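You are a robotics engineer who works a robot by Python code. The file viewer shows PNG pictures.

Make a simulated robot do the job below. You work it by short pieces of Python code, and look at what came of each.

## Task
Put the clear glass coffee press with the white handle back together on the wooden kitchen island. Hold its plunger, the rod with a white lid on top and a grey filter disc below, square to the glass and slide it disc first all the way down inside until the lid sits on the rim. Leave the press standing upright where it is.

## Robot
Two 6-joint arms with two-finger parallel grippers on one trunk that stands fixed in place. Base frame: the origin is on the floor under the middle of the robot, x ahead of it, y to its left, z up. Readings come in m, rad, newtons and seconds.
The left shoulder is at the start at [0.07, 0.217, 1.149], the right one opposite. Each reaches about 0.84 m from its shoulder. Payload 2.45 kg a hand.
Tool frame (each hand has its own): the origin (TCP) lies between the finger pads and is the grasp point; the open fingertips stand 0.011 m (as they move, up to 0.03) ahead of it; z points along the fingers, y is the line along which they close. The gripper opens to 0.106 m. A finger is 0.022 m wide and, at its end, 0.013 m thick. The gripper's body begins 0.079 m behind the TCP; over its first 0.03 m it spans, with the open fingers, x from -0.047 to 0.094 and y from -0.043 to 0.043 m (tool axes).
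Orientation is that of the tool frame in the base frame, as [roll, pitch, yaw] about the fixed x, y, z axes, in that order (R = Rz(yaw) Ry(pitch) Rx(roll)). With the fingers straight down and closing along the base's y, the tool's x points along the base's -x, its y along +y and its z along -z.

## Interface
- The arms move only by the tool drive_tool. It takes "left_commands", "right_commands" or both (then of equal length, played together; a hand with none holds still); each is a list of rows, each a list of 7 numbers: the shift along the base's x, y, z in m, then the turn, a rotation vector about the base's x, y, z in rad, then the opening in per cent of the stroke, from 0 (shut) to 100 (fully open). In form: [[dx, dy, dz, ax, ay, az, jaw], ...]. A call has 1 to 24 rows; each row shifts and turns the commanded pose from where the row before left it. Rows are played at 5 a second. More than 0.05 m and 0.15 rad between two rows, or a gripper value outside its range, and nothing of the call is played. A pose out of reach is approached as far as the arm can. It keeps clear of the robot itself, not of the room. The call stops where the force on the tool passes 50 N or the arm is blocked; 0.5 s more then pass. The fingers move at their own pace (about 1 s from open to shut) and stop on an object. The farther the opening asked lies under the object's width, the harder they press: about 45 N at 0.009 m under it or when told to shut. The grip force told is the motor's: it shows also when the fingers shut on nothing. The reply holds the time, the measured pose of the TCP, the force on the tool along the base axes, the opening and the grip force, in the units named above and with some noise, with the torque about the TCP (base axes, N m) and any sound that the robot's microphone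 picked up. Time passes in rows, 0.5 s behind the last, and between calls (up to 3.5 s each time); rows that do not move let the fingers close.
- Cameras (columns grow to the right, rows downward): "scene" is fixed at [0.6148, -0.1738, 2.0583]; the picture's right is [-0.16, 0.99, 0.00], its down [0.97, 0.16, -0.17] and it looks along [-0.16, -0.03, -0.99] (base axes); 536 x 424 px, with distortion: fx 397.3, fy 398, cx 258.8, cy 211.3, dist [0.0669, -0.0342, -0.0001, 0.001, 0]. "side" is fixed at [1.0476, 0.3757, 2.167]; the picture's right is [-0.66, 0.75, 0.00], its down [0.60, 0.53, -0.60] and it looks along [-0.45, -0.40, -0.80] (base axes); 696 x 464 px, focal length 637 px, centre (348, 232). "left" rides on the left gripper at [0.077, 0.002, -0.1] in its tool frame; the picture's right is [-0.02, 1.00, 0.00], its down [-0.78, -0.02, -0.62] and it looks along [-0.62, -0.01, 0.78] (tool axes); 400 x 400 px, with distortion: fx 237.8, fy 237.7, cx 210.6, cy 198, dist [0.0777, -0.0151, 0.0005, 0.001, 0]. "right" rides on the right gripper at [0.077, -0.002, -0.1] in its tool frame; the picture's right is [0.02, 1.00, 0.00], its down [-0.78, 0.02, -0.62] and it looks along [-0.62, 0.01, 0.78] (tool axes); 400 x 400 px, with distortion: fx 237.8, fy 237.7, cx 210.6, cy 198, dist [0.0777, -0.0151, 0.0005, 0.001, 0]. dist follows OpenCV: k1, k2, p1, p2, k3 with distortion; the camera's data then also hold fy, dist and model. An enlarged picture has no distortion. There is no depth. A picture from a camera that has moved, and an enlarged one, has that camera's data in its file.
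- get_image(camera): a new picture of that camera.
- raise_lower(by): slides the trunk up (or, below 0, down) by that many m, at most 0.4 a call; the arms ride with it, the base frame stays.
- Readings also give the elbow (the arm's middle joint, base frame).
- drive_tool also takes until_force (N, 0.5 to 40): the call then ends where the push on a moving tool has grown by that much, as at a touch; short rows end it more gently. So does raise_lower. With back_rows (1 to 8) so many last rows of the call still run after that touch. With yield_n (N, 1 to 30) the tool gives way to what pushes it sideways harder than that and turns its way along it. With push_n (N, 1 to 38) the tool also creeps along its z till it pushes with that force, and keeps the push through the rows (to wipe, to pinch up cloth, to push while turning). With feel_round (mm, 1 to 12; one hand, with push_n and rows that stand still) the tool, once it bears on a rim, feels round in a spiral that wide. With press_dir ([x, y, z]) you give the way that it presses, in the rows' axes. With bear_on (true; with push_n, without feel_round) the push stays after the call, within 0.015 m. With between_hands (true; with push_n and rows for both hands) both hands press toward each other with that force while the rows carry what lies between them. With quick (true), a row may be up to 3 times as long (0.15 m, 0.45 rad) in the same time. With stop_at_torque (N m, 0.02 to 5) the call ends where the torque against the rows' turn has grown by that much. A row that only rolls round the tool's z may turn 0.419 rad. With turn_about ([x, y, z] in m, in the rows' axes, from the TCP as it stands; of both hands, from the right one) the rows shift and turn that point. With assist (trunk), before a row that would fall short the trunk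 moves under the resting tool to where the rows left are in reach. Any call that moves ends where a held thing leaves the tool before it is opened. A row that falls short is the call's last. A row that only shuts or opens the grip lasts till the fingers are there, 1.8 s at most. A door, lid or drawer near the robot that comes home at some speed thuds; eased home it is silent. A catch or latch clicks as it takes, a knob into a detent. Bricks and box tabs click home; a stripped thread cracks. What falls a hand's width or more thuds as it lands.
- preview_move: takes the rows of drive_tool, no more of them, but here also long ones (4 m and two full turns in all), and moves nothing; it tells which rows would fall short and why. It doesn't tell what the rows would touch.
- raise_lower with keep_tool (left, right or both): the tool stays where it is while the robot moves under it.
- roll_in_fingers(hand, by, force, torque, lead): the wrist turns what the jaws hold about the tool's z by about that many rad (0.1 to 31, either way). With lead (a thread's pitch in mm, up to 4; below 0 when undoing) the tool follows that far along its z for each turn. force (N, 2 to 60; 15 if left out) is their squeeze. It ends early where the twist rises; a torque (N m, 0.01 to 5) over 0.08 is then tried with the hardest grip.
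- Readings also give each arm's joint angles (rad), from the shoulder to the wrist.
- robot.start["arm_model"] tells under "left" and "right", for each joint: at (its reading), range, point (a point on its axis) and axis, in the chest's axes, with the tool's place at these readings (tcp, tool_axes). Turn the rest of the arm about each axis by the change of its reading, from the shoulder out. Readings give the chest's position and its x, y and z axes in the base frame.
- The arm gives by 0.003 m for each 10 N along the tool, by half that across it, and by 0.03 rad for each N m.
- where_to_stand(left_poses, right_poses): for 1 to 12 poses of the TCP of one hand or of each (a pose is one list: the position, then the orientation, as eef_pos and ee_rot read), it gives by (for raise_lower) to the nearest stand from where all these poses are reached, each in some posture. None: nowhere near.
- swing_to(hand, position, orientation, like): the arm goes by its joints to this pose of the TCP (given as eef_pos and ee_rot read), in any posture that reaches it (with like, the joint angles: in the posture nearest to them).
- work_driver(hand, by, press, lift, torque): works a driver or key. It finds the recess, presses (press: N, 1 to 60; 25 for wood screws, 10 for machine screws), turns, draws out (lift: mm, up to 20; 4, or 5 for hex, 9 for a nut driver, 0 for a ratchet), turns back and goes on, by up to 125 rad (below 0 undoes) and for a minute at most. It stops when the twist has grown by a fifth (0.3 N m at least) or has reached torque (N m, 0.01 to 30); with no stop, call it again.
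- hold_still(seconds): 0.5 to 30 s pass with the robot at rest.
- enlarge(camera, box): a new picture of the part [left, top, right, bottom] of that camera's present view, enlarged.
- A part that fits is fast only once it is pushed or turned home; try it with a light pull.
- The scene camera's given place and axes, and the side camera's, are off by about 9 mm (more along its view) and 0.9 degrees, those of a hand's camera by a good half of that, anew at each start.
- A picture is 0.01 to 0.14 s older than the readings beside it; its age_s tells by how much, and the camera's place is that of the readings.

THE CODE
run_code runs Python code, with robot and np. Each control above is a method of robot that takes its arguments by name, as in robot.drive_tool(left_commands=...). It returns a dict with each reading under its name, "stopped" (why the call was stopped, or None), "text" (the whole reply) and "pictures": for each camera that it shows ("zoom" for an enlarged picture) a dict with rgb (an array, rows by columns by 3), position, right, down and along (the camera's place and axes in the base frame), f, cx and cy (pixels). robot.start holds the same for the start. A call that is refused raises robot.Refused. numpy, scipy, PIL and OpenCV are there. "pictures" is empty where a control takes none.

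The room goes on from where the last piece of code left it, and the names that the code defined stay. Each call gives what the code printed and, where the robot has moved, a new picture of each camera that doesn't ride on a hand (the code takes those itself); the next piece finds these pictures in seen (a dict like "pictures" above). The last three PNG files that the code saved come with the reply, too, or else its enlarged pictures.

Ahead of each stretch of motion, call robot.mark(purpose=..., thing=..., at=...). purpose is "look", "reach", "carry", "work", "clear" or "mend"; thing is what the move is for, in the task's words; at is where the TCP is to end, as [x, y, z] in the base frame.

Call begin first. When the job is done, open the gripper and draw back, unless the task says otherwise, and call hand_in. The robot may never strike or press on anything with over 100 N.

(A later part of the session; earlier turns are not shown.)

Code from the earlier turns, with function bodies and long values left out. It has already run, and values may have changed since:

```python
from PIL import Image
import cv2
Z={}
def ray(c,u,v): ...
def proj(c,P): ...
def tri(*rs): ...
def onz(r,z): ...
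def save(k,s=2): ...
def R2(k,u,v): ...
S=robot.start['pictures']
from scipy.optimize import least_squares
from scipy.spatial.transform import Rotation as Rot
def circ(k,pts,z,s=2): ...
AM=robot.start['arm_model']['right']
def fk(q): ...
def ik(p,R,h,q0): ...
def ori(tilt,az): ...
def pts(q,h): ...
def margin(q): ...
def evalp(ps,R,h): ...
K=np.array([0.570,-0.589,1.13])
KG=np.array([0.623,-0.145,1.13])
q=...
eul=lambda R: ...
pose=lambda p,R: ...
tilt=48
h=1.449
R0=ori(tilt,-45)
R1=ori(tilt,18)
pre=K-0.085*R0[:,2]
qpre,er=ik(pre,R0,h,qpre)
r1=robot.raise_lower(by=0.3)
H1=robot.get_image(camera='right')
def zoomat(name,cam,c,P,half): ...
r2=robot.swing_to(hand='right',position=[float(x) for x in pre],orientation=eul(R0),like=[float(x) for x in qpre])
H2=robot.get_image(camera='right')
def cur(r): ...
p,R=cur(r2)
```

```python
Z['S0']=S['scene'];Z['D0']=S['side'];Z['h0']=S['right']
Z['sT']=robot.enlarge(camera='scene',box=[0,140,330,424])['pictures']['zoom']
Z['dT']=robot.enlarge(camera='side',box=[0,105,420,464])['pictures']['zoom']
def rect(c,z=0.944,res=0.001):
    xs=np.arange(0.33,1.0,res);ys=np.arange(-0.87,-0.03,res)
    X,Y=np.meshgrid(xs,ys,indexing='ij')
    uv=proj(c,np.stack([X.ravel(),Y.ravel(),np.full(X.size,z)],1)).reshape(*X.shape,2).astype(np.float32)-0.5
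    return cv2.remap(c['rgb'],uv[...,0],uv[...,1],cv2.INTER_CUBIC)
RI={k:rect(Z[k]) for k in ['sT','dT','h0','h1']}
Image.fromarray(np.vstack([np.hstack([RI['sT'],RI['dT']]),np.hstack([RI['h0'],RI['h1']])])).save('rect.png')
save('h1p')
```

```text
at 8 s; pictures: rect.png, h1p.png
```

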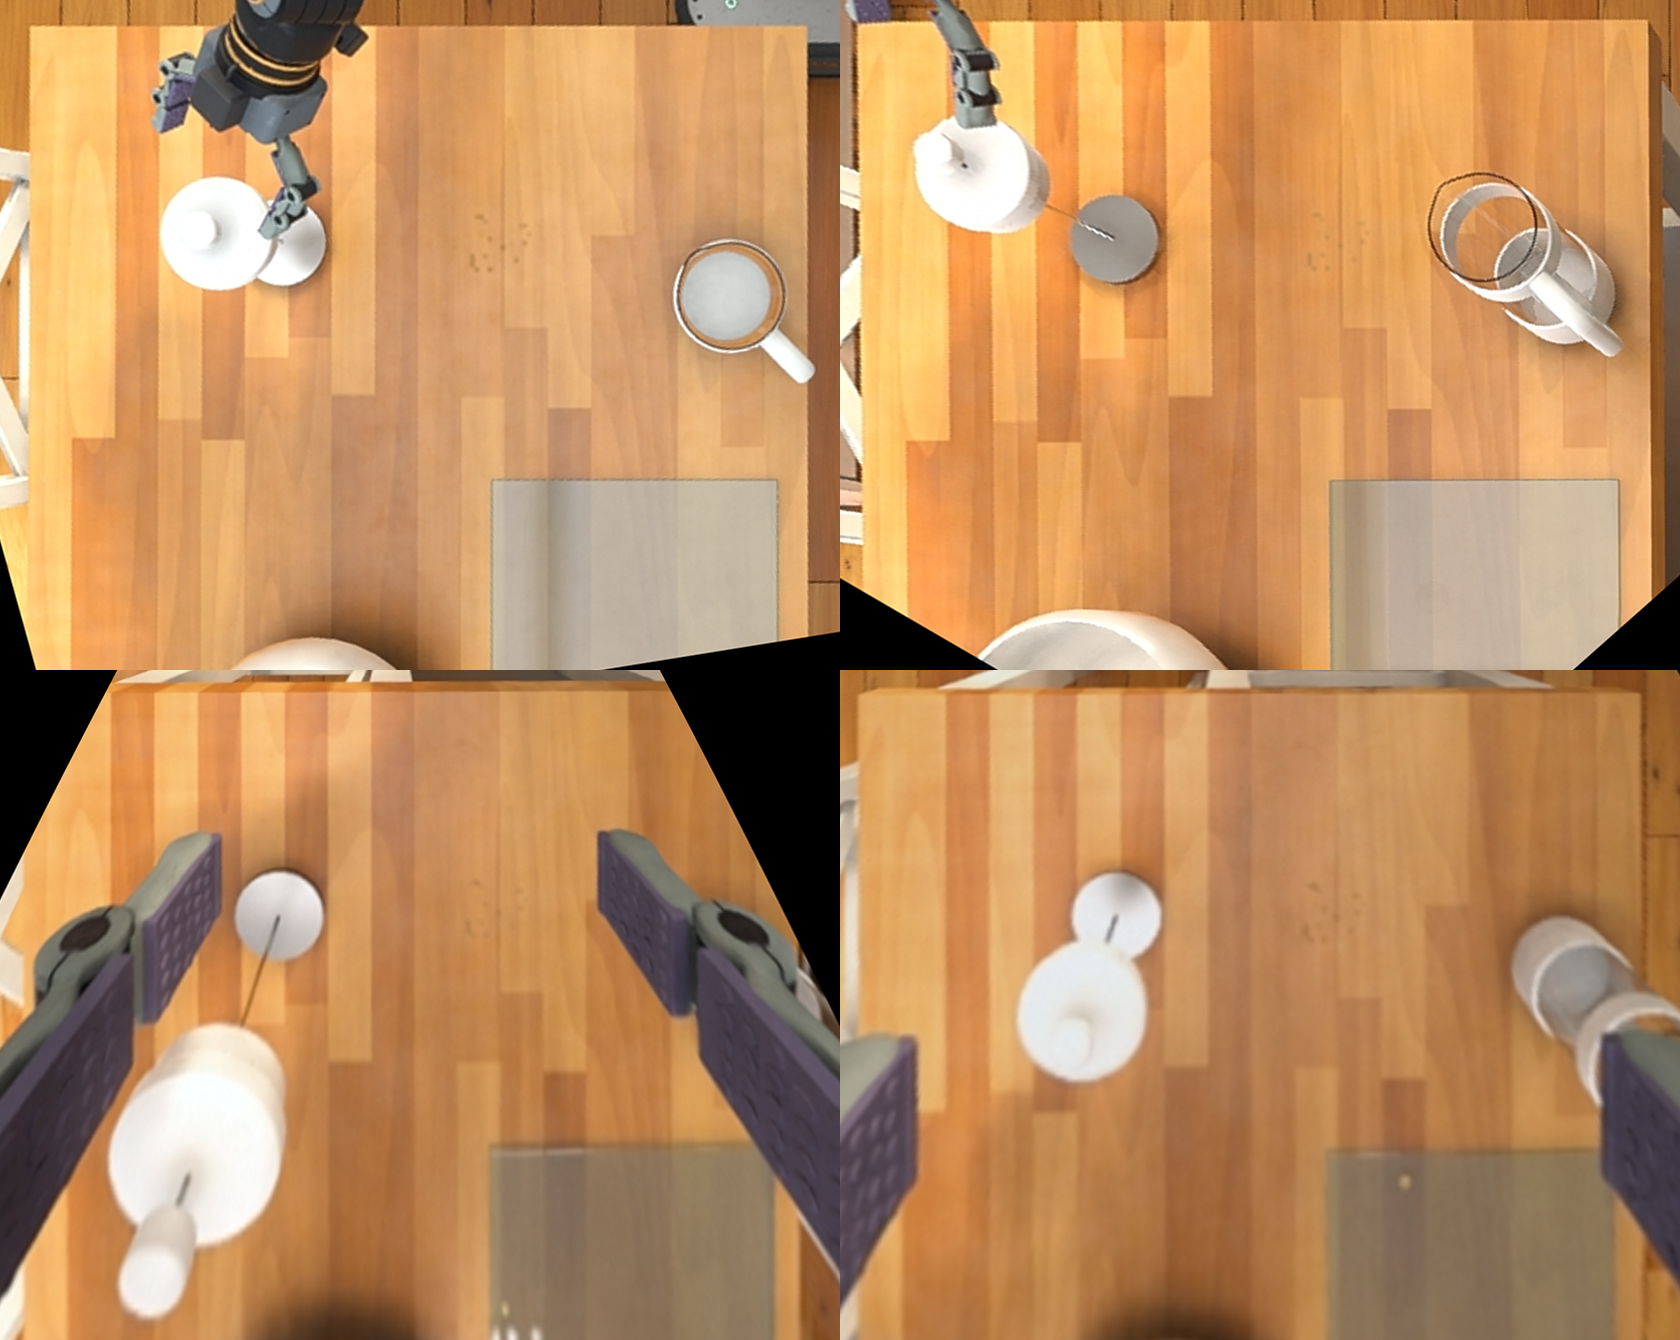

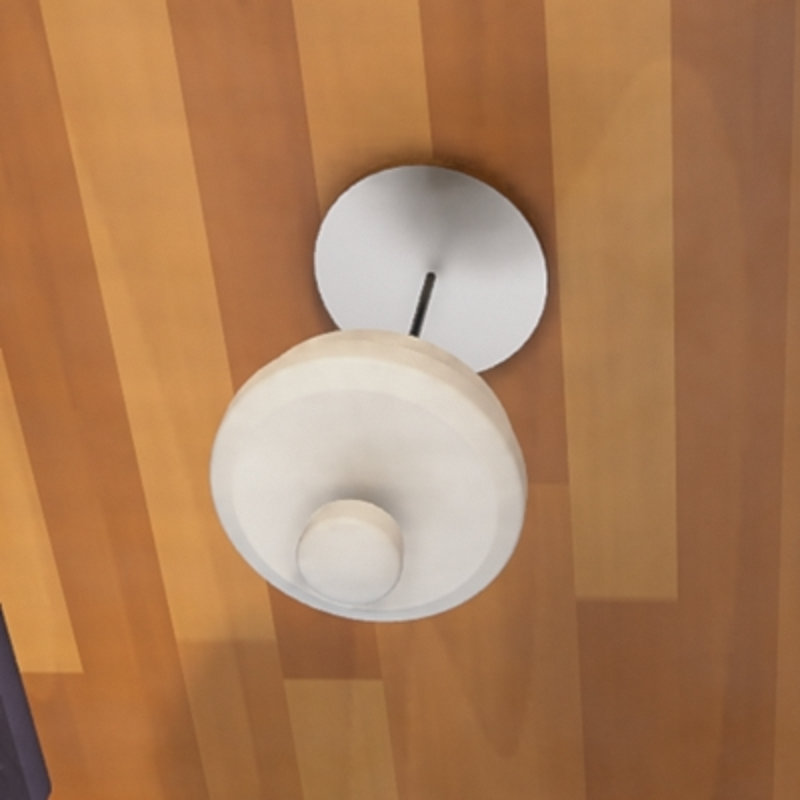

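```python
feats=[(100,437),(225,439),(355,395),(483,397),(570,408),(612,237),(500,243),(527,328),(742,446),(268,357),(180,419),(492,480),(778,480)]
def gim(im):
    g=cv2.GaussianBlur(np.log(im[...,1].astype(np.float32)+10),(0,0),2.0)
    return np.dstack([cv2.Sobel(g,cv2.CV_32F,1,0),2*cv2.Sobel(g,cv2.CV_32F,0,1)])
GI={k:gim(v) for k,v in RI.items()}
TP=[]
def rc2uv(k,c,r): return proj(Z[k],np.array([0.33+r*0.001,-0.87+c*0.001,0.944]))[0]
for (c,r) in feats:
    w,hh=32,18;T=GI['sT'][r-hh:r+hh+1,c-w:c+w+1];o={'sT':rc2uv('sT',c,r)};s=''
    for k in ['dT','h0','h1']:
        M=cv2.matchTemplate(GI[k][r-hh-14:r+hh+15,c-w-14:c+w+15],T,cv2.TM_CCOEFF_NORMED)
        i,j=np.unravel_index(M.argmax(),M.shape)
        if M.max()>0.8 and 0<i<28 and 0<j<28:
            di=0.5*(M[i-1,j]-M[i+1,j])/(M[i-1,j]-2*M[i,j]+M[i+1,j]);dj=0.5*(M[i,j-1]-M[i,j+1])/(M[i,j-1]-2*M[i,j]+M[i,j+1])
            o[k]=rc2uv(k,c+j-14+dj,r+i-14+di);s+=f' {k} {j-14+dj:.1f},{i-14+di:.1f} ({M.max():.2f})'
    print(c,r,s)
    if len(o)>1 and r!=480: TP.append(o)
TP.append({'sT':rc2uv('sT',30,26),'dT':rc2uv('dT',19,22),'h1':rc2uv('h1',19,25)})
TP.append({'sT':rc2uv('sT',807,28),'dT':rc2uv('dT',808,20),'h1':rc2uv('h1',799,23)})
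grp={}
for k in ['sT','sp','sg','s2','S0']:grp[k]='s'
for k in ['dT','dp','dp2','dg','d2','D0']:grp[k]='d'
for k in ['h0','rp']:grp[k]='h0'
for k in ['h1','h1p','h1g']:grp[k]='h1'
for k in ['h2','h2p']:grp[k]='h2'
def adj(c,x):
    B=np.stack([c['right'],c['down'],c['along']],1);U,_,Vt=np.linalg.svd(B);B=U@Vt
    B2=B@Rot.from_rotvec(x[3:]).as_matrix()
    d=dict(c);d.update(position=c['position']+B@x[:3],right=B2[:,0],down=B2[:,1],along=B2[:,2]);return d
PAR={};SIG={};PRI={}
def par(n,v,s): PAR[n]=np.array(v,float).ravel();PRI[n]=PAR[n].copy();SIG[n]=np.ones(PAR[n].size)*s
par('s',np.zeros(6),np.array([.005,.005,.009,.009,.009,.009]));par('d',np.zeros(6),SIG['s']);par('h',np.zeros(6),SIG['s']*0.6)
for k in ['h0','h1','h2']:par(k,np.zeros(6),np.array([.001]*3+[.002]*3))
par('zt',[0.944],1)
for i,o in enumerate(TP):par(f't{i}',onz(ray(Z['sT'],*o['sT']),0.944)[:2],1)
par('P',[0.57,-0.589],1);par('G',[0.623,-0.145],1)
par('disc',[0.007,0.043],1);par('lidtop',[0.166],1);par('ktop',[0.195],1);par('skirt',[0.13,0.043],1);par('lidb',[0.148,0.0485],1)
par('rim',[0.166,0.0455],1);par('floor',[0.01,0.0438],np.array([0.004,1]));par('band1',[0.04,0.05],1);par('band2',[0.14,0.05],1)
par('tip',[0.011,0.053,0.011],np.array([0.001,0.001,0.003]))
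def cam(k,A=None):
    A=A or PAR;g=grp[k]
    return adj(Z[k],A[g]) if g in 'sd' else adj(Z[k],A['h']+A[g])
PO=[];CO=[]
def pobs(k,fn,uv,sig,s=2):PO.append((k,fn,np.array(uv,float)/s,sig))
def cobs(k,fn,uvs,sig=0.0003,s=2):CO.append((k,fn,np.array(uvs,float)/s,sig))
for i,o in enumerate(TP):
    for k,uv in o.items():pobs(k,lambda A,i=i:np.r_[A[f't{i}'],A['zt']],uv,0.0005 if k in('sT','dT') else 0.0012,1)
pl=lambda n:(lambda A:np.r_[A['P'],A['zt']+A[n][0]])
plc=lambda n:(lambda A:(np.r_[A['P'],A['zt']+A[n][0]],A[n][1],np.array([0,0,1.])))
glc=lambda n:(lambda A:(np.r_[A['G'],A['zt']+A[n][0]],A[n][1],np.array([0,0,1.])))
for k,uv in [('rp',(481,174)),('dp2',(779,702)),('sp',(649,438)),('h1p',(431,275))]:pobs(k,pl('disc'),uv,0.0006)
for k,uv in [('rp',(355,612)),('dp2',(624,231)),('h2p',(398,504))]:pobs(k,pl('lidtop'),uv,0.0005)
for k,uv in [('rp',(321,724)),('dp2',(593,130)),('sp',(366,355)),('h1p',(349,559)),('h2p',(396,700))]:pobs(k,pl('ktop'),uv,0.001)
cobs('rp',plc('disc'),[(346,150),(462,66),(615,180),(503,265)])
cobs('dp2',plc('disc'),[(593,722),(808,561),(968,685),(755,849)])
cobs('sp',plc('disc'),[(665,288),(804,430),(640,594)])
cobs('h1p',plc('disc'),[(314,262),(420,165),(547,282)])
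cobs('h2p',plc('skirt'),[(402,69),(200,127),(600,130)]);cobs('rp',plc('skirt'),[(360,384)]);cobs('dp2',plc('skirt'),[(628,490)])
cobs('h2p',plc('lidb'),[(402,168),(200,206),(600,208)]);cobs('rp',plc('lidb'),[(325,426)]);cobs('dp2',plc('lidb'),[(612,456)])
cobs('sg',glc('rim'),[(335,368),(540,157),(746,368),(538,575),(686,218),(395,515),(686,515)])
cobs('sg',glc('floor'),[(352,365),(522,189),(693,362),(522,536)])
cobs('dg',glc('rim'),[(473,290),(873,270),(670,447),(540,412),(820,385),(820,157),(520,172)])
cobs('h1g',glc('rim'),[(605,487),(580,438)],0.0005)
cobs('dg',glc('band2'),[(690,154),(670,515)]);cobs('sg',glc('band2'),[(320,366),(538,146),(754,366),(536,587)]);cobs('h1g',glc('band2'),[(478,371),(311,505)],0.0005)
pw,Rw=cur(r2)
tipf=lambda sx,sy,p,R:(lambda A:p+R@(A['tip']*[sx,sy,1]))
for k,sx,sy,uv in [('s2',-1,-1,(275,306)),('s2',1,-1,(342,290)),('s2',-1,1,(471,606)),('d2',-1,-1,(567,240)),('d2',1,-1,(637,283)),('h2',-1,-1,(240,420)),('h2',1,-1,(222,359)),('h2',-1,1,(612,425)),('h2',1,1,(635,363))]:
    pobs(k,tipf(sx,sy,pw,Rw),uv,0.001)
def solve(verbose=True):
    names=list(PAR);sz=np.cumsum([0]+[PAR[n].size for n in names])
    un=lambda x:{n:x[sz[i]:sz[i+1]] for i,n in enumerate(names)}
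    def f(x,lab=None):
        A=un(x);C={k:cam(k,A) for k in {o[0] for o in PO+CO}};out=[]
        for n in names: out.append((A[n]-PRI[n])/SIG[n]); lab is not None and lab.append('prior '+n)
        for k,fn,uv,sig in PO:
            c=C[k];P=fn(A);out.append((proj(c,P)[0]-uv)/c['f']*((P-c['position'])@c['along'])/sig);lab is not None and lab.append(f'pt {k} {uv}')
        for k,fn,uv,sig in CO:
            c=C[k];P,rr,n=fn(A)
            d=c['along']+np.outer((uv[:,0]-c['cx'])/c['f'],c['right'])+np.outer((uv[:,1]-c['cy'])/c['f'],c['down'])
            X=c['position']+d*(((P-c['position'])@n)/(d@n))[:,None]
            out.append((np.linalg.norm(X-P,axis=1)-rr)/sig);lab is not None and lab.append(f'circ {k} {uv[0]}')
        return out if lab is not None else np.concatenate(out)
    r=least_squares(f,np.concatenate([PAR[n] for n in names]),x_scale=0.001,loss='soft_l1',f_scale=2)
    PAR.update(un(r.x));lab=[];o=f(r.x,lab);sd=un(np.sqrt(np.diag(np.linalg.inv(r.jac.T@r.jac))))
    if verbose:
        print('cost',r.cost,len(r.fun))
        for l,v in zip(lab,o):
            if np.abs(v).max()>2:print('  big',l,v.round(1))
        for n in names:
            if not(n[0]=='t' and n[1:].isdigit()):print(n,PAR[n],'+-',sd[n])
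solve()
```

```text
100 437  dT -5.4,2.7 (0.99)
225 439  dT -3.9,2.4 (0.98) h1 -7.9,2.6 (0.93)
355 395  dT -2.8,1.7 (0.96) h0 -3.2,-3.2 (0.94) h1 -6.8,2.1 (0.92)
483 397  dT -0.9,1.2 (0.95) h0 -3.7,-4.9 (0.89) h1 -5.6,0.5 (0.88)
570 408  dT 0.0,0.8 (0.99) h0 -4.9,-6.2 (0.93) h1 -6.1,0.6 (0.93)
612 237  h1 -6.0,-0.6 (0.89)
500 243  dT -2.3,-1.4 (0.85) h0 -4.4,-4.5 (0.88) h1 -6.3,-0.0 (0.92)
527 328  dT -1.2,0.3 (0.94) h0 -4.5,-5.1 (0.89) h1 -6.2,0.2 (0.95)
742 446  dT 2.2,0.8 (0.97)
268 357  dT -4.7,1.3 (0.95)
180 419  dT -4.7,2.4 (0.97) h1 -8.5,2.7 (0.88)
492 480 
778 480  dT 3.0,-0.3 (0.96)
cost 28.463596484041716 260
  big prior h [-0.5 -2.7  0.4  0.1  1.1  0.9]
  big pt sT [484.452   81.7204] [-0.1 -2.4]
s [ 0.0011  0.0078 -0.0051  0.0083  0.0013  0.0002] +- [0.0017 0.0018 0.0029 0.0013 0.0014 0.0028]
d [ 0.0041  0.0028  0.0081 -0.0047 -0.0012  0.0046] +- [0.0032 0.0024 0.0049 0.0013 0.0019 0.0024]
h [-0.0016 -0.008   0.0023  0.0006  0.0059  0.0049] +- [0.0011 0.0012 0.0015 0.0022 0.0026 0.0025]
h0 [-0.0001 -0.0003  0.0003 -0.0009  0.0002  0.0002] +- [0.0008 0.0008 0.0008 0.0017 0.0016 0.0017]
h1 [ 0.0003 -0.0001  0.0003  0.0005  0.0007  0.0001] +- [0.0009 0.0009 0.0009 0.0016 0.0016 0.0017]
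h2 [-0.0003 -0.0001 -0.0005  0.0004 -0.0002  0.0003] +- [0.0009 0.0009 0.0009 0.002  0.002  0.0019]
zt [0.9296] +- [0.0021]
P [ 0.5695 -0.5901] +- [0.001  0.0011]
G [ 0.6243 -0.1421] +- [0.0016 0.0014]
disc [0.0076 0.0436] +- [0.0005 0.0002]
lidtop [0.1685] +- [0.0009]
ktop [0.1985] +- [0.0012]
skirt [0.1331 0.0424] +- [0.0013 0.001 ]
lidb [0.1514 0.0494] +- [0.0016 0.0014]
rim [0.1727 0.046 ] +- [0.0009 0.0002]
floor [0.011  0.0446] +- [0.0039 0.0003]
band1 [0.04 0.05] +- [1. 1.]
band2 [0.1478 0.0496] +- [0.0009 0.0002]
tip [0.0111 0.0537 0.0096] +- [0.0004 0.0004 0.0017]
at 8 s; pictures: none, as the robot has not moved
```

```python
def path(p0,Ra,p1,Rb,n,j0,j1,ease=True):
    s=np.linspace(0,1,n+1)
    if ease: s=s*s*(3-2*s)
    w=Rot.from_matrix(Rb@Ra.T).as_rotvec()
    return [[*map(float,(p1-p0)*(s[i+1]-s[i])),*map(float,w*(s[i+1]-s[i])),float(j0+(j1-j0)*min(1,(i+1)/n*1.5))] for i in range(n)]
c=cam('h2p');o,d=ray(c,398/2,575/2);hd=np.linalg.norm(PAR['P']-o[:2])-0.0157
print('knob bottom',o[2]+d[2]/np.linalg.norm(d[:2])*hd)
K=np.r_[PAR['P'],1.1195]
g=K-0.016*R0[:,2]
robot.mark(purpose='reach',thing='plunger',at=[float(x) for x in g])
r3=robot.drive_tool(right_commands=path(pre,R0,g,R0,8,100,48));print(r3['text']);print(g)
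Z['h3']=robot.get_image(camera='right')['pictures']['right']
Z['s3']=robot.enlarge(camera='scene',box=[55,190,140,270])['pictures']['zoom']
Z['d3']=robot.enlarge(camera='side',box=[130,115,230,200])['pictures']['zoom']
save('h3');save('s3');save('d3')
```

```text
knob bottom 1.1161467162043068
clock: 9.9
left_eef_pos: [0.403, 0.3379, 1.3514]
left_ee_rot: [3.14, -0.001, -3.141]
left_force: [-0.1, -0.4, -0.5]
left_moment: [0.05, -0.04, 0.01]
left_finger_gap: 0.106
left_grip_force: 0.1
left_joint angles: [-0.009, 2.365, 0.0, 2.061, 2.297, -1.22, 0.36]
left_elbow: [0.1019, 0.4249, 1.6607]
right_eef_pos: [0.5611, -0.5831, 1.1305]
right_ee_rot: [3.141, 0.831, 2.354]
right_force: [0.1, -0.4, 0.3]
right_moment: [0.02, -0.01, -0.03]
right_finger_gap: 0.0503
right_grip_force: 0.0
right_joint angles: [0.12, 0.862, 0.0, 1.56, 0.243, -1.108, 0.895]
right_elbow: [0.1252, -0.4425, 1.2589]
right joints allow a turn about the tool's z of: [2.094, -3.84]
trunk travel left (down, up): [-0.922, 0.018]
chest position: [0.0028, 0.0001, 1.4485]
chest axes: [[1.0, 0.0, -0.0024], [0.0, 1.0, 0.0004], [0.0024, -0.0004, 1.0]]
[ 0.5611 -0.5817  1.1302]
at 10 s; pictures: scene, side, h3.png, s3.png, d3.png
```

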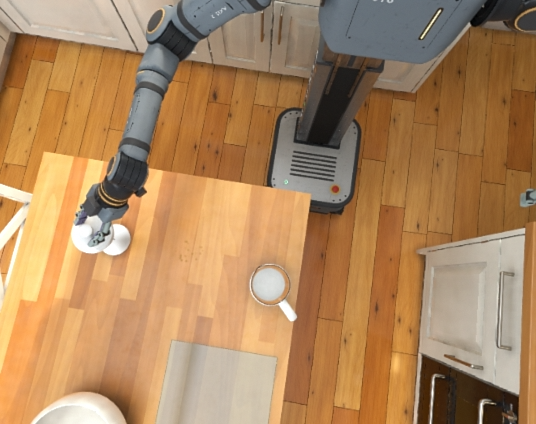

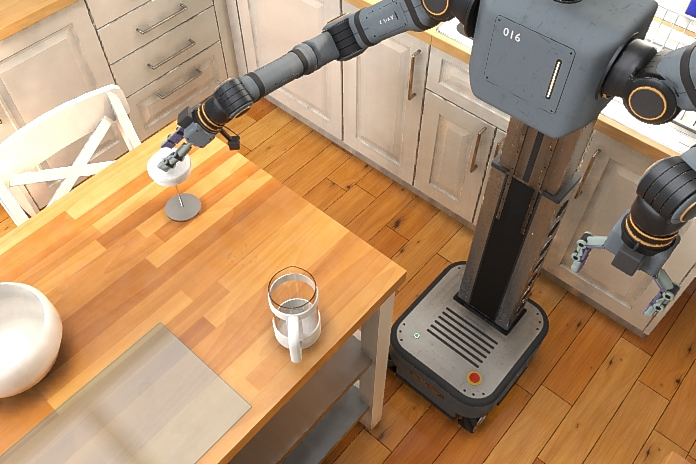

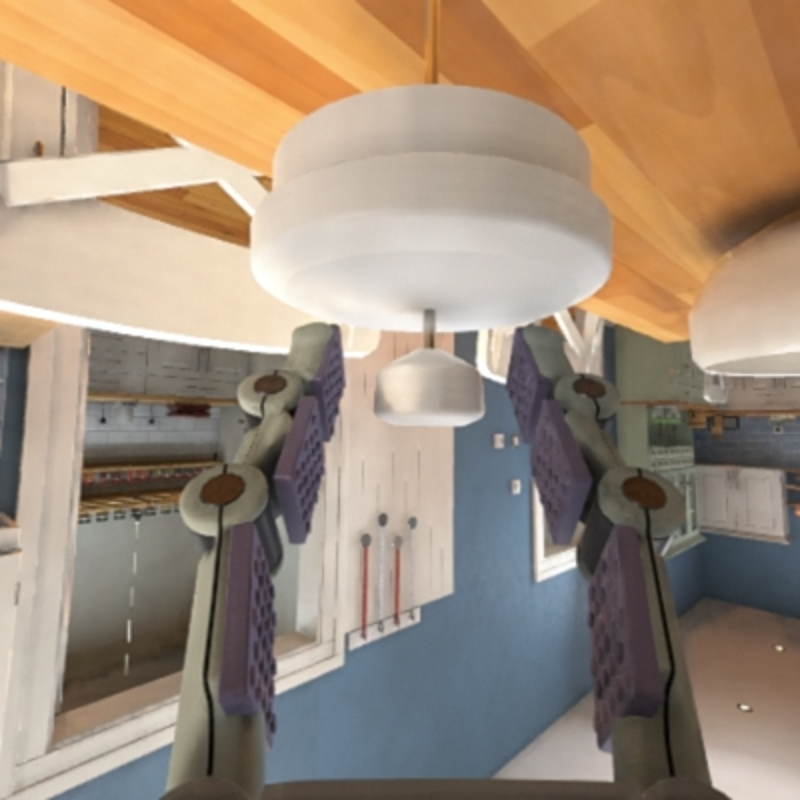

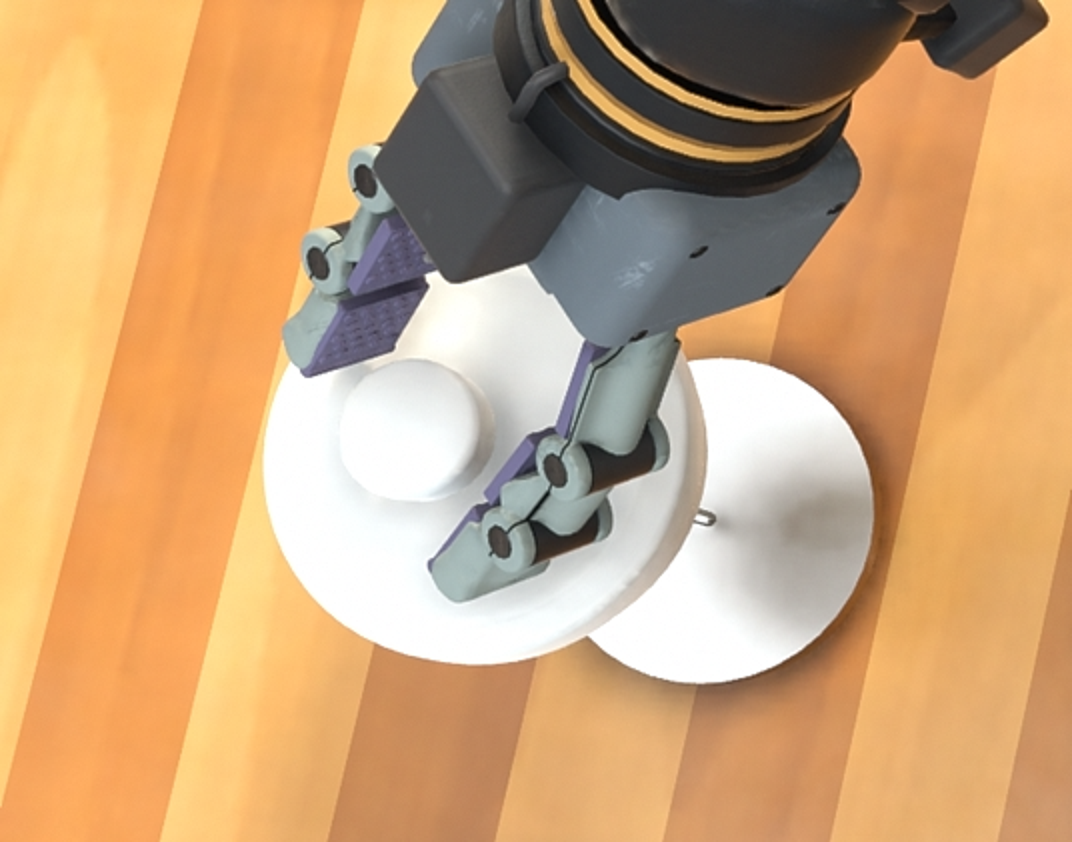

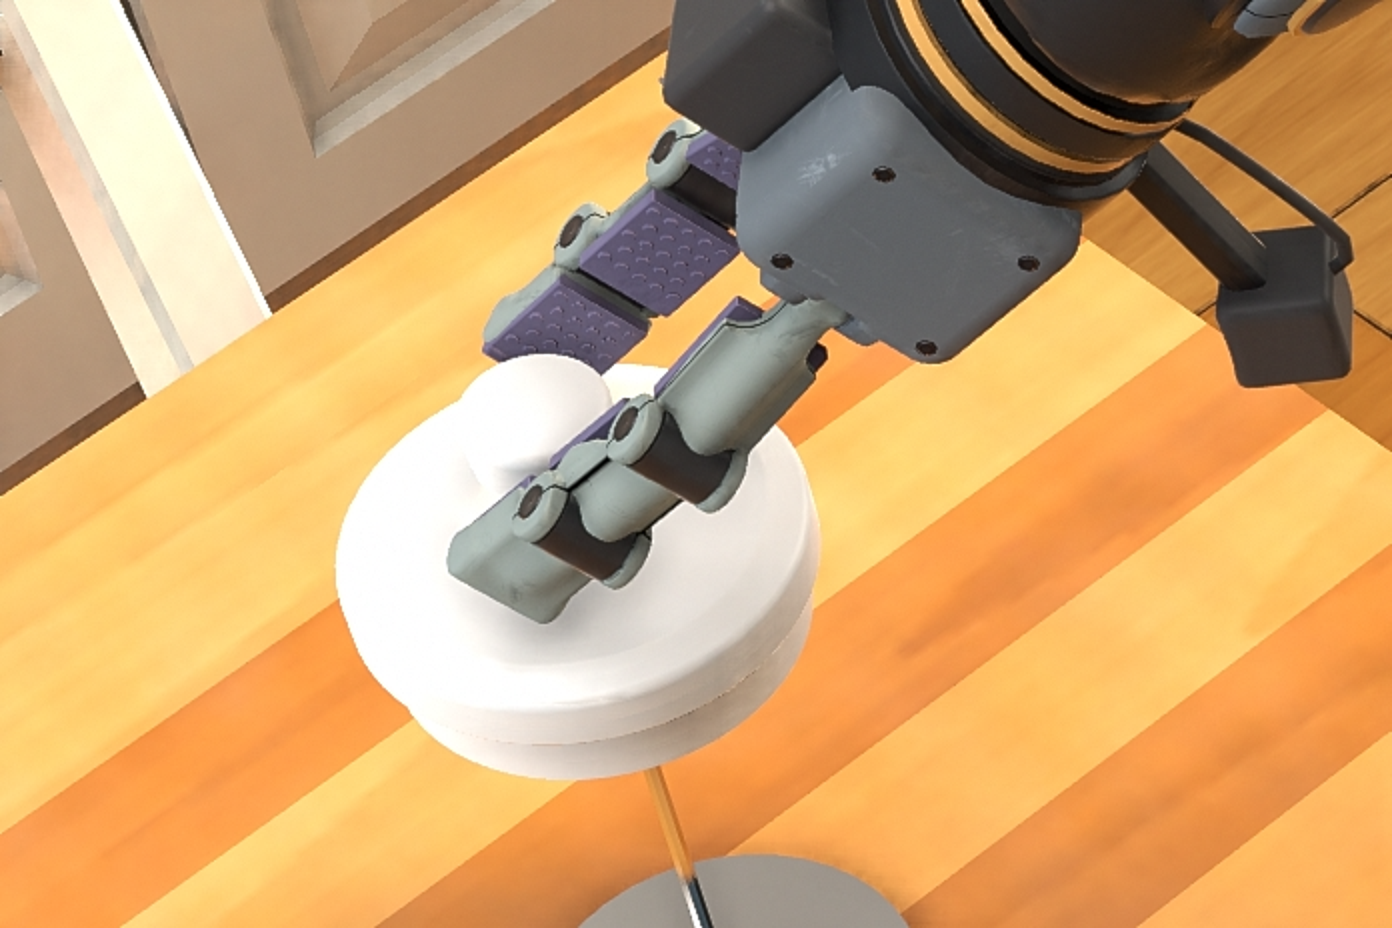

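```python
Z['h3p']=robot.enlarge(camera='right',box=[105,5,325,225])['pictures']['zoom'];save('h3p')
grp.update(h3='h3',h3p='h3',s3='s',d3='d');par('h3',np.zeros(6),SIG['h2'])
p3,R3=cur(r3)
def RR(k,u,v): return ray(cam(k),u/2,v/2)
for nm,rs in [('tip top',[RR('s3',304,376),RR('d3',482,350),RR('h3',345,379)]),('tip low',[RR('s3',393,350),RR('h3',339,326)]),('back low',[RR('s3',428,284),RR('d3',650,326),RR('h3',320,387)]),('back top',[RR('s3',345,308),RR('d3',563,281),RR('h3',329,441)])]:
    P,e=tri(*rs);print(nm,P,R3.T@(P-p3),np.round(e,4))
for v in (365,422):
    o,d=RR('h3',429.5,v);P=o+d/np.linalg.norm(d[:2])*np.linalg.norm(PAR['P']-o[:2]);print(P,R3.T@(P-p3))
```

```text
tip top [ 0.5613 -0.6201  1.1183] [-0.0087 -0.026   0.0277] [0.0005 0.0008 0.0013]
tip low [ 0.551  -0.6082  1.1041] [ 0.0123 -0.0249  0.0257] [0.0002 0.0002]
back low [ 0.5362 -0.5951  1.1235] [ 0.0113 -0.0261 -0.002 ] [0.0003 0.0004 0.0004]
back top [ 0.5462 -0.6058  1.137 ] [-0.0086 -0.0266 -0.0003] [0.0004 0.0004 0.0008]
[ 0.5697 -0.5899  1.1148] [0.0042 0.0013 0.0186]
[ 0.5698 -0.5898  1.1311] [-0.0078  0.0014  0.0076]
at 10 s; pictures: h3p.png
```

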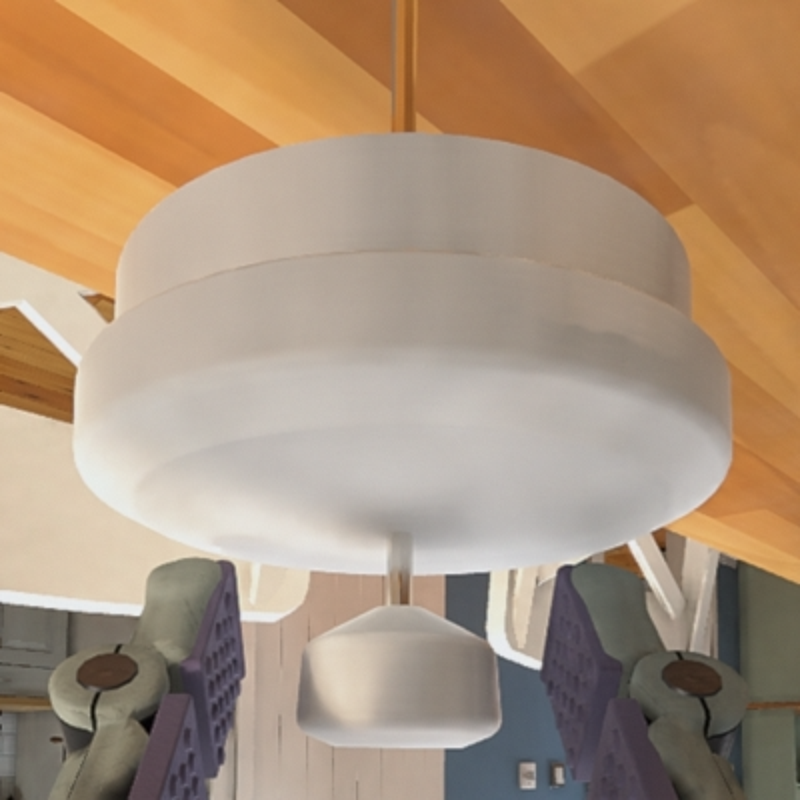

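```python
dl=np.array([0,0,0.0025])+0.001*R0[:,1]
g2=g+dl
robot.mark(purpose='reach',thing='plunger',at=[float(x) for x in g2])
rows=[[*map(float,dl/2),0,0,0,44],[*map(float,dl/2),0,0,0,40]]+[[0,0,0,0,0,0,j] for j in (36,32,28,24,18,15)]
r4=robot.drive_tool(right_commands=rows)
def show(r):
    print('stopped',r['stopped']);print('\n'.join(l for l in r['text'].split('\n') if not l.startswith(('left_','chest','trunk'))))
show(r4)
Z['h4p']=robot.enlarge(camera='right',box=[105,5,325,225])['pictures']['zoom']
Z['s4']=robot.enlarge(camera='scene',box=[55,190,140,270])['pictures']['zoom']
Z['d4']=robot.enlarge(camera='side',box=[135,140,215,228])['pictures']['zoom']
save('h4p');save('s4');save('d4')
```

```text
stopped None
clock: 13.1
right_eef_pos: [0.5612, -0.5821, 1.133]
right_ee_rot: [3.14, 0.839, 2.352]
right_force: [-0.5, 0.3, 0.5]
right_mean force: [-0.07, -0.1, 0.47]
right_moment: [0.06, 0.05, 0.01]
right_finger_gap: 0.0302
right_grip_force: 43.4
right_joint angles: [0.119, 0.864, 0.0, 1.566, 0.236, -1.107, 0.902]
right_elbow: [0.1233, -0.4451, 1.261]
right joints allow a turn about the tool's z of: [2.094, -3.84]
at 13 s; pictures: scene, side, h4p.png, s4.png, d4.png
```

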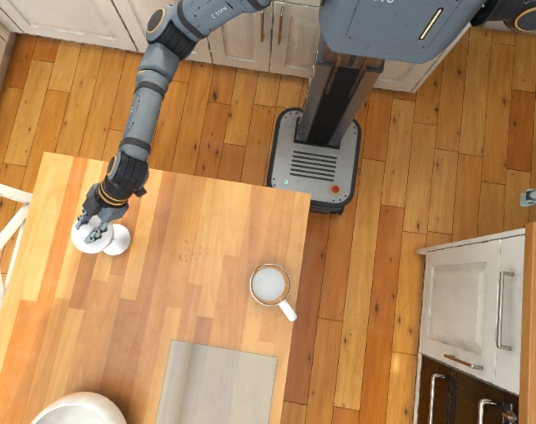

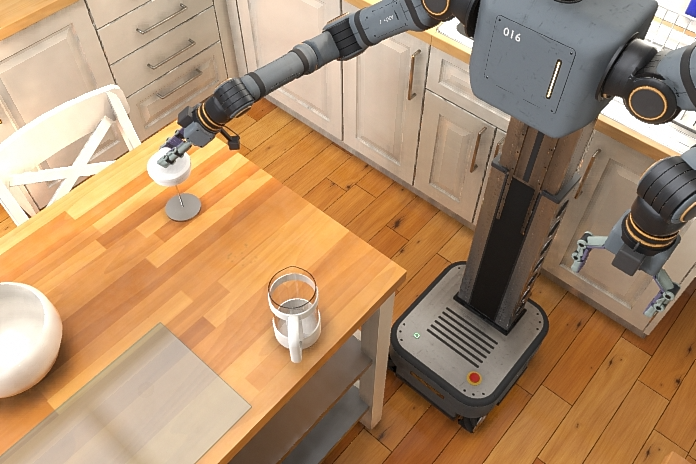

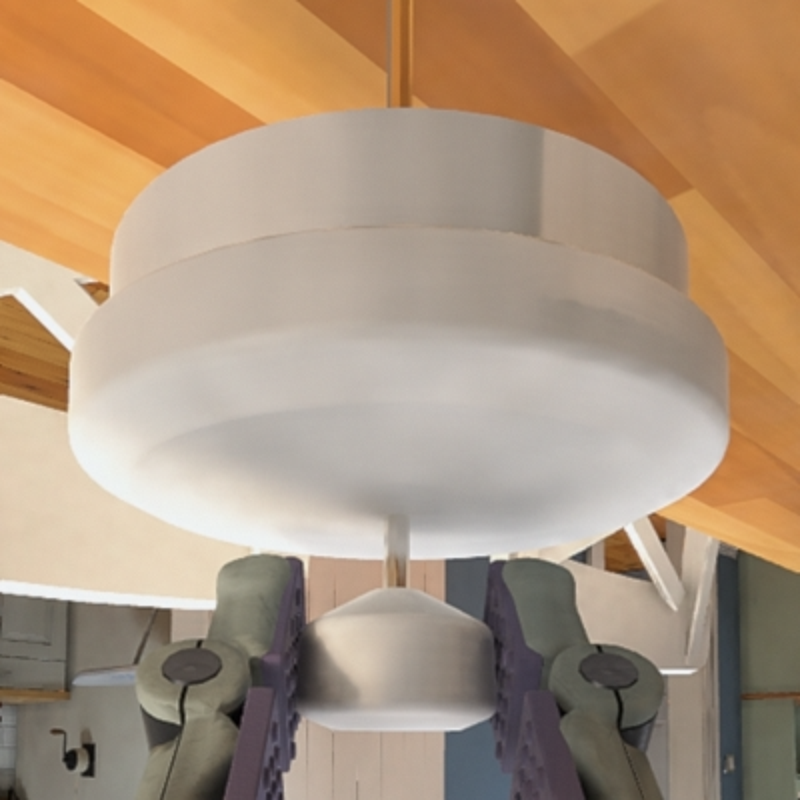

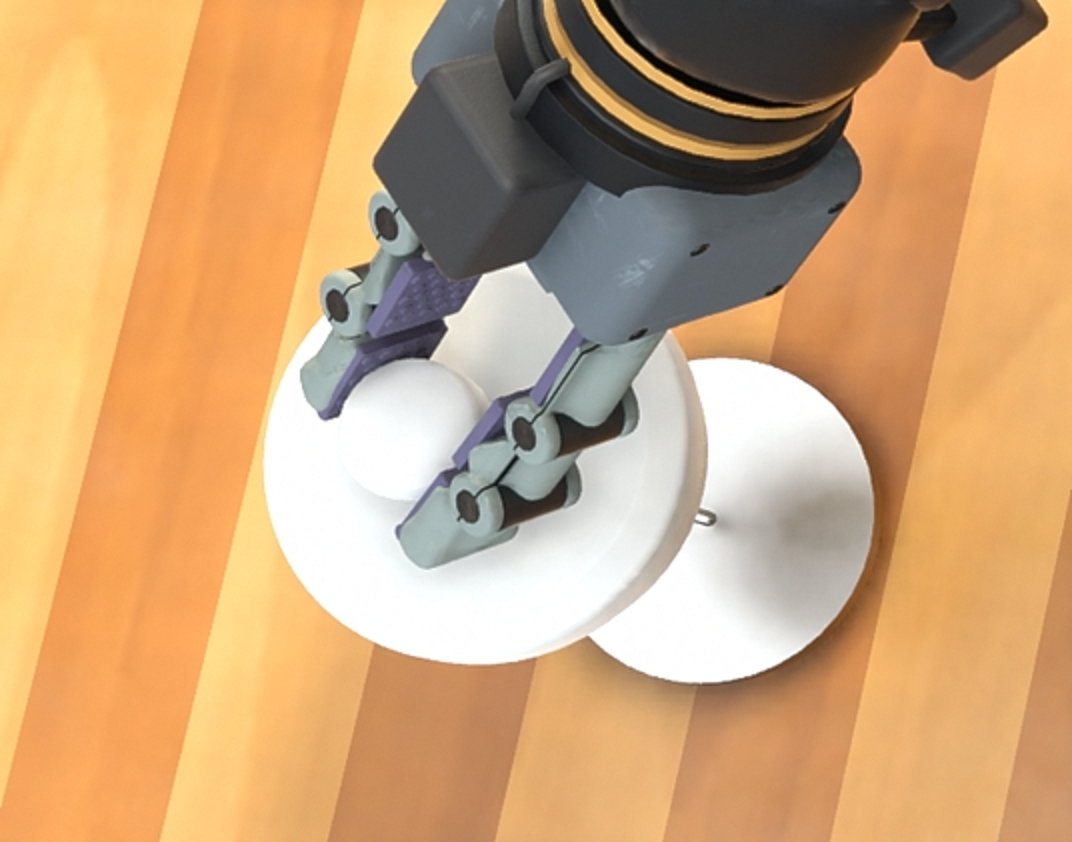

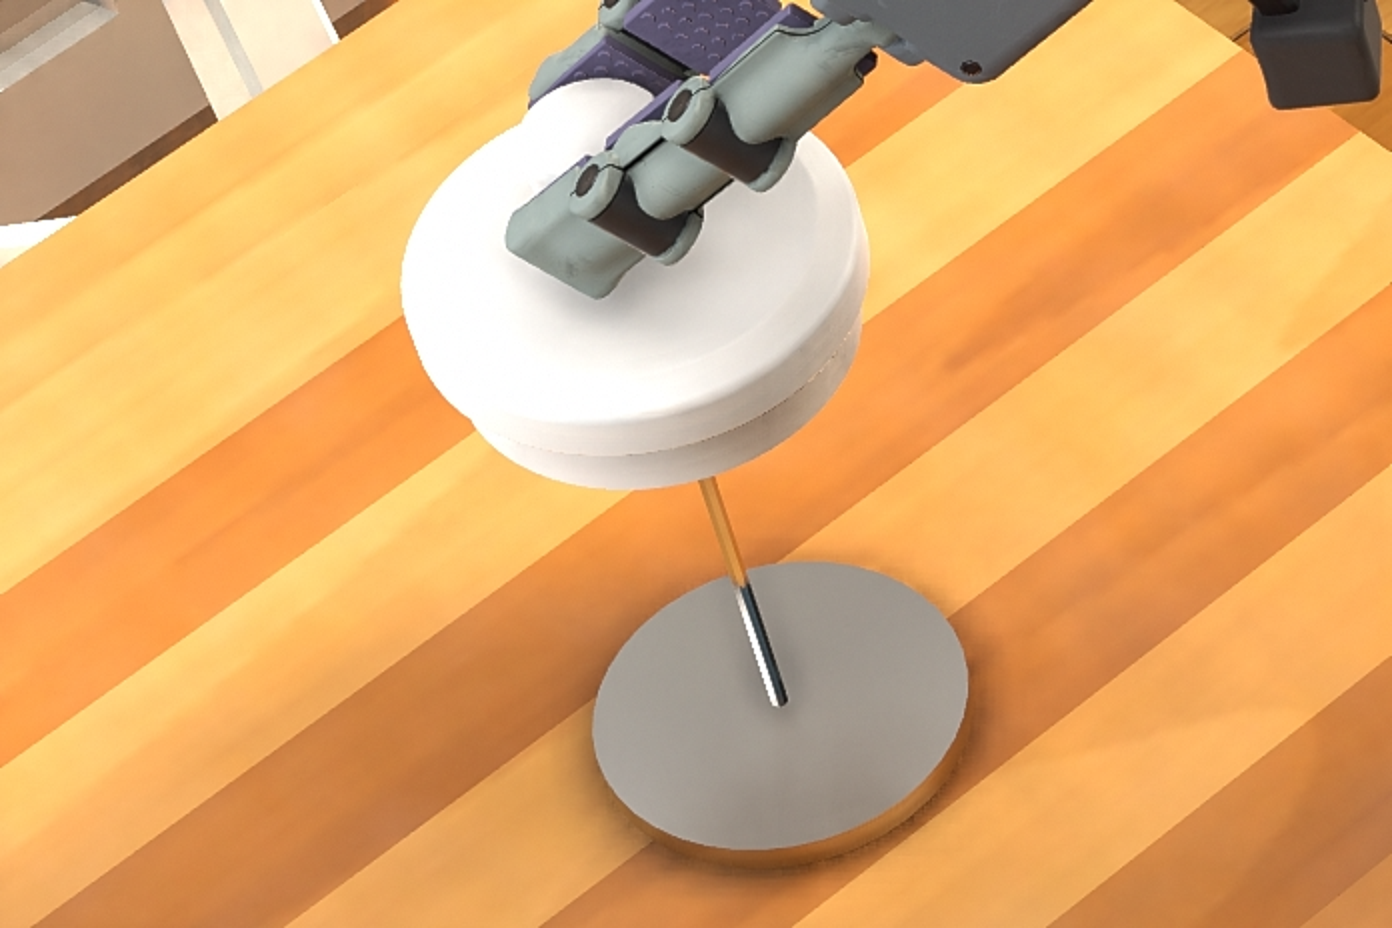

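```python
p4,R4=cur(r4)
off=p4-np.r_[PAR['P'],p4[2]]     # TCP from the rod's axis
Rz=lambda a:Rot.from_euler('z',a,degrees=True).as_matrix()
ss=lambda s:(lambda t:t*t*(3-2*t))(np.clip(s,0,1))
n=24;T=np.linspace(0,1,n+1)
end=np.r_[PAR['G'],g2[2]+0.187]+Rz(63)@off
sh=ss((T-0.08)/0.90);zz=0.2*ss(T/0.62)-0.013*ss((T-0.75)/0.25)
W=np.array([[*(g2[:2]+(end[:2]-g2[:2])*a),g2[2]+b] for a,b in zip(sh,zz)])
rows=[[*map(float,W[i+1]-W[i]),0,0,float(np.radians(63)*(sh[i+1]-sh[i])),15] for i in range(n)]
pv=robot.preview_move(right_commands=rows);print(pv['text'],end,np.linalg.norm(np.diff(W,axis=0),axis=1).max())
if 'would fall short' not in pv['text']:
    robot.mark(purpose='carry',thing='plunger',at=[float(x) for x in end])
    r5=robot.drive_tool(right_commands=rows);show(r5)
    Z['h5p']=robot.enlarge(camera='right',box=[105,5,325,225])['pictures']['zoom']
    Z['s5']=robot.enlarge(camera='scene',box=[230,250,310,330])['pictures']['zoom']
    Z['d5']=robot.enlarge(camera='side',box=[230,195,350,320])['pictures']['zoom']
    save('h5p');save('s5');save('d5')
```

```text
every row is in reach [ 0.6134 -0.1458  1.3197] 0.033586656028675055
stopped stopped in row 13 (right hand): the held thing left the tool; the commanded pose is now the measured one
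clock: 16.2
right_eef_pos: [0.5885, -0.3606, 1.3215]
right_ee_rot: [-3.138, 0.833, 2.91]
right_force: [0.3, -0.2, -0.2]
right_moment: [-0.01, 0.01, -0.01]
right_finger_gap: 0.0155
right_grip_force: 0.0
right_joint angles: [0.457, 0.649, 0.0, 2.044, 0.433, -1.641, 0.429]
right_elbow: [0.2008, -0.3992, 1.249]
right joints allow a turn about the tool's z of: [2.443, -3.316]
heard: thud, thud
stopped in row 13 (right hand): the held thing left the tool; the commanded pose is now the measured one
at 17 s; pictures: scene, side, h5p.png, s5.png, d5.png
```

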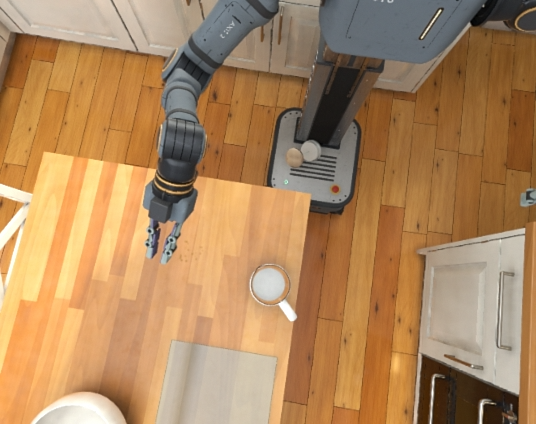

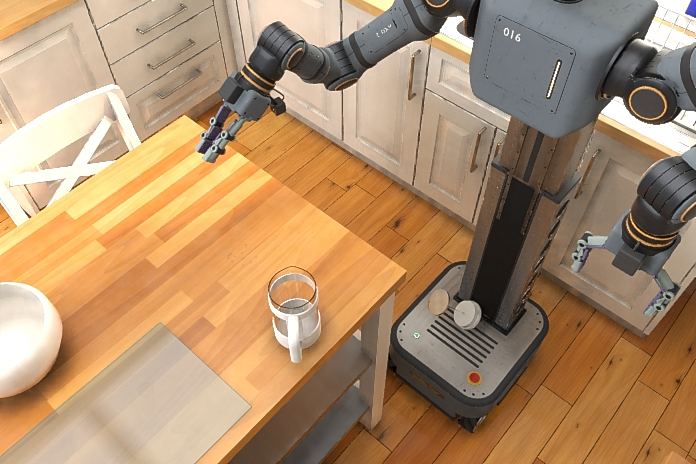

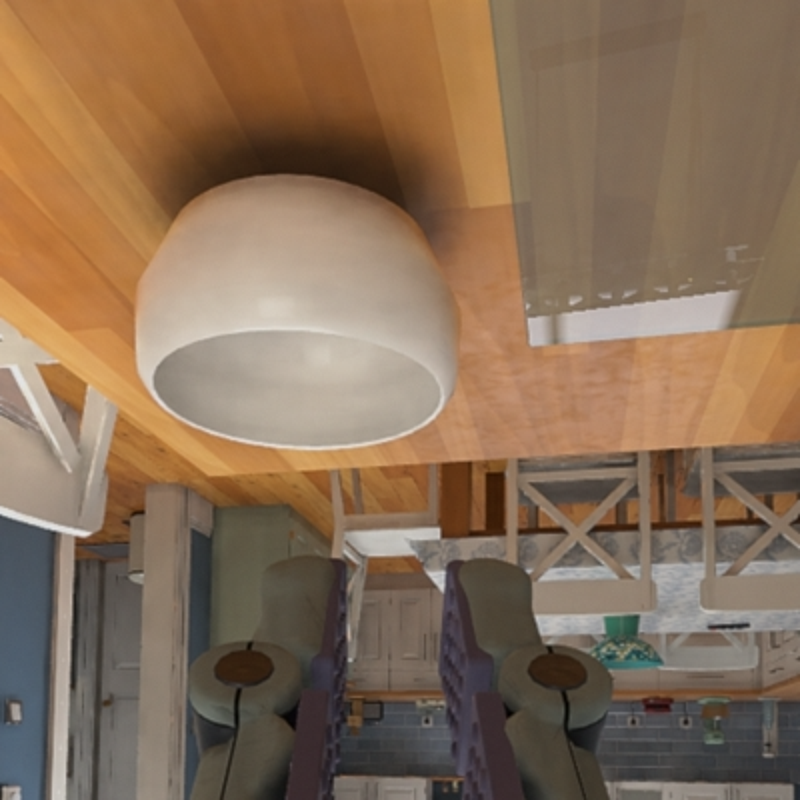

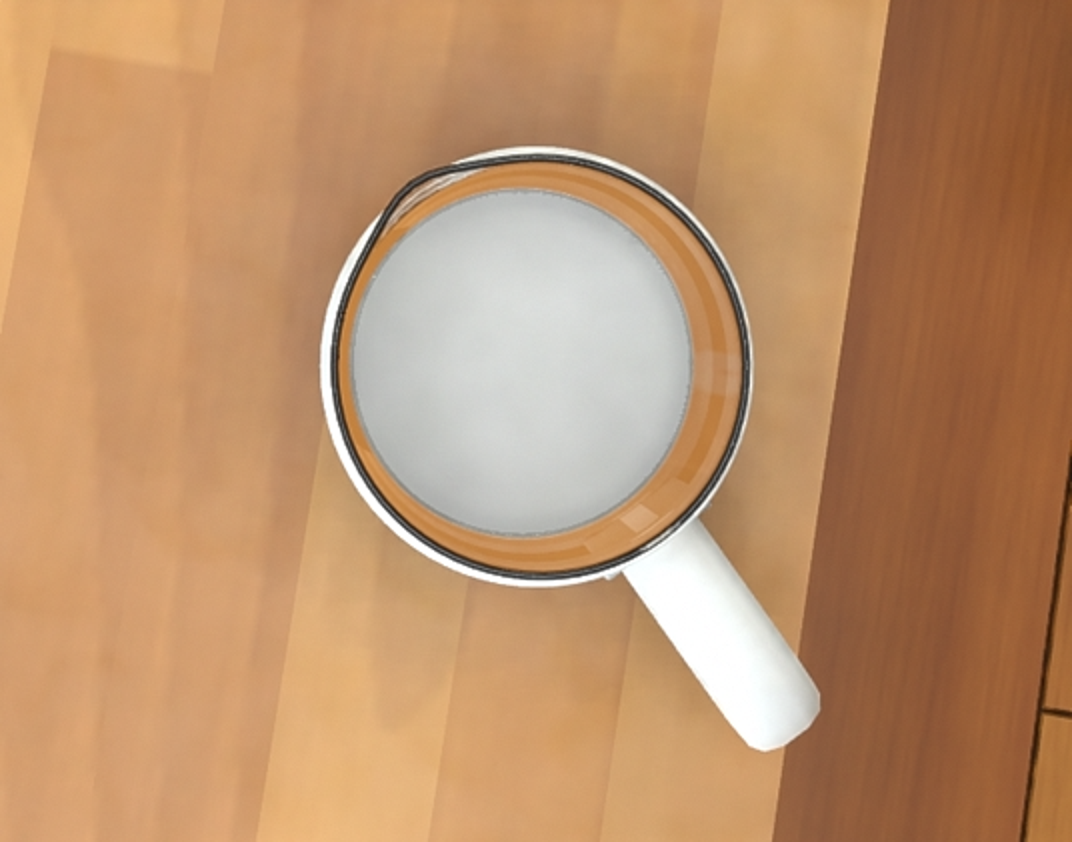

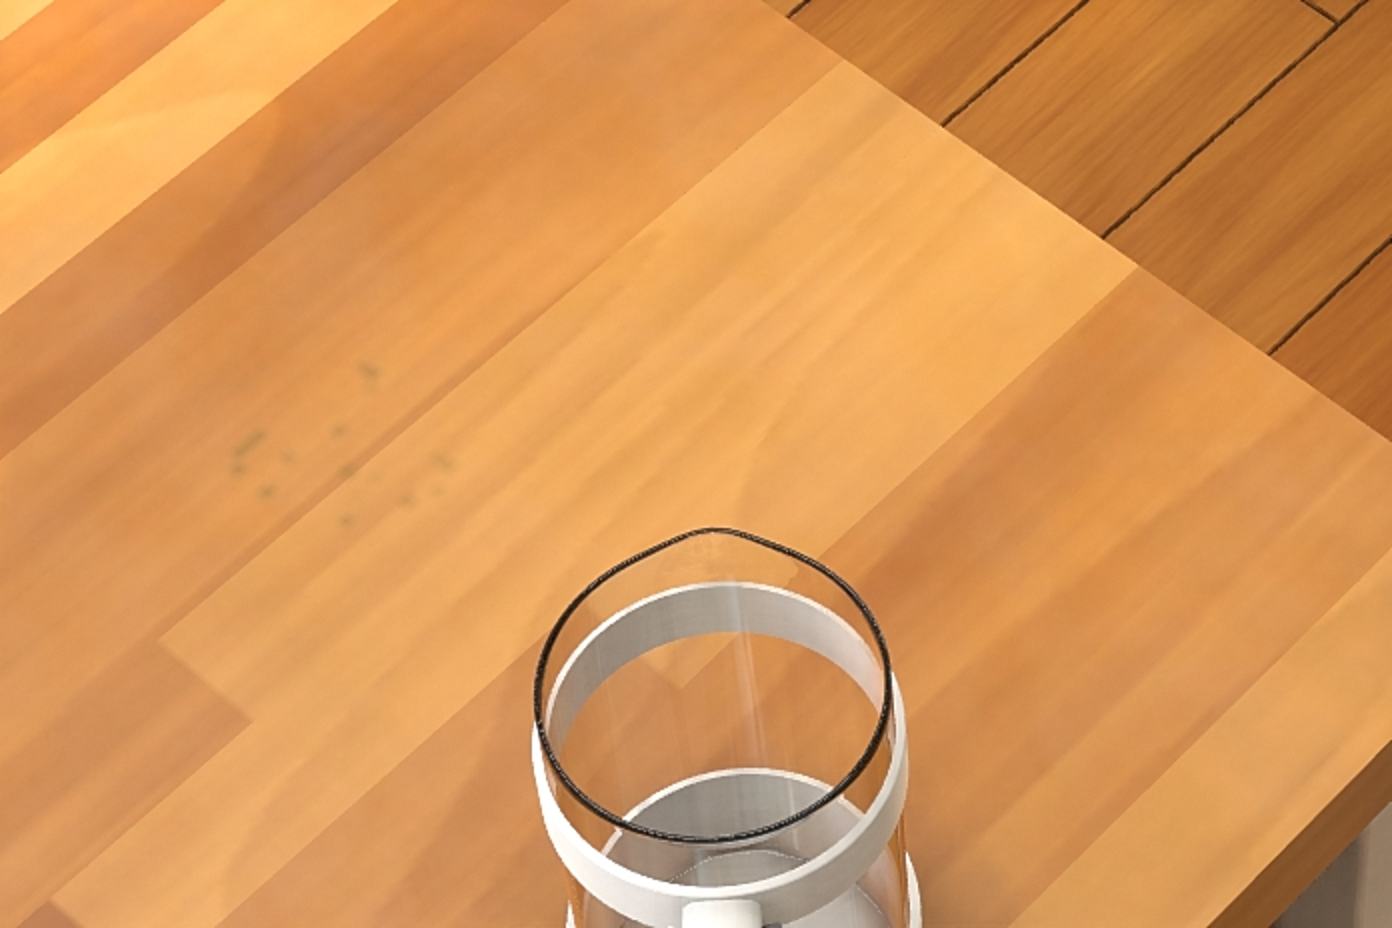

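```python
a=robot.get_image(camera='scene');Z['S6']=a['pictures']['scene'];print(a['text'])
Z['D6']=robot.get_image(camera='side')['pictures']['side']
save('S6');save('D6')
```

```text
taken
at 17 s; pictures: S6.png, D6.png
```

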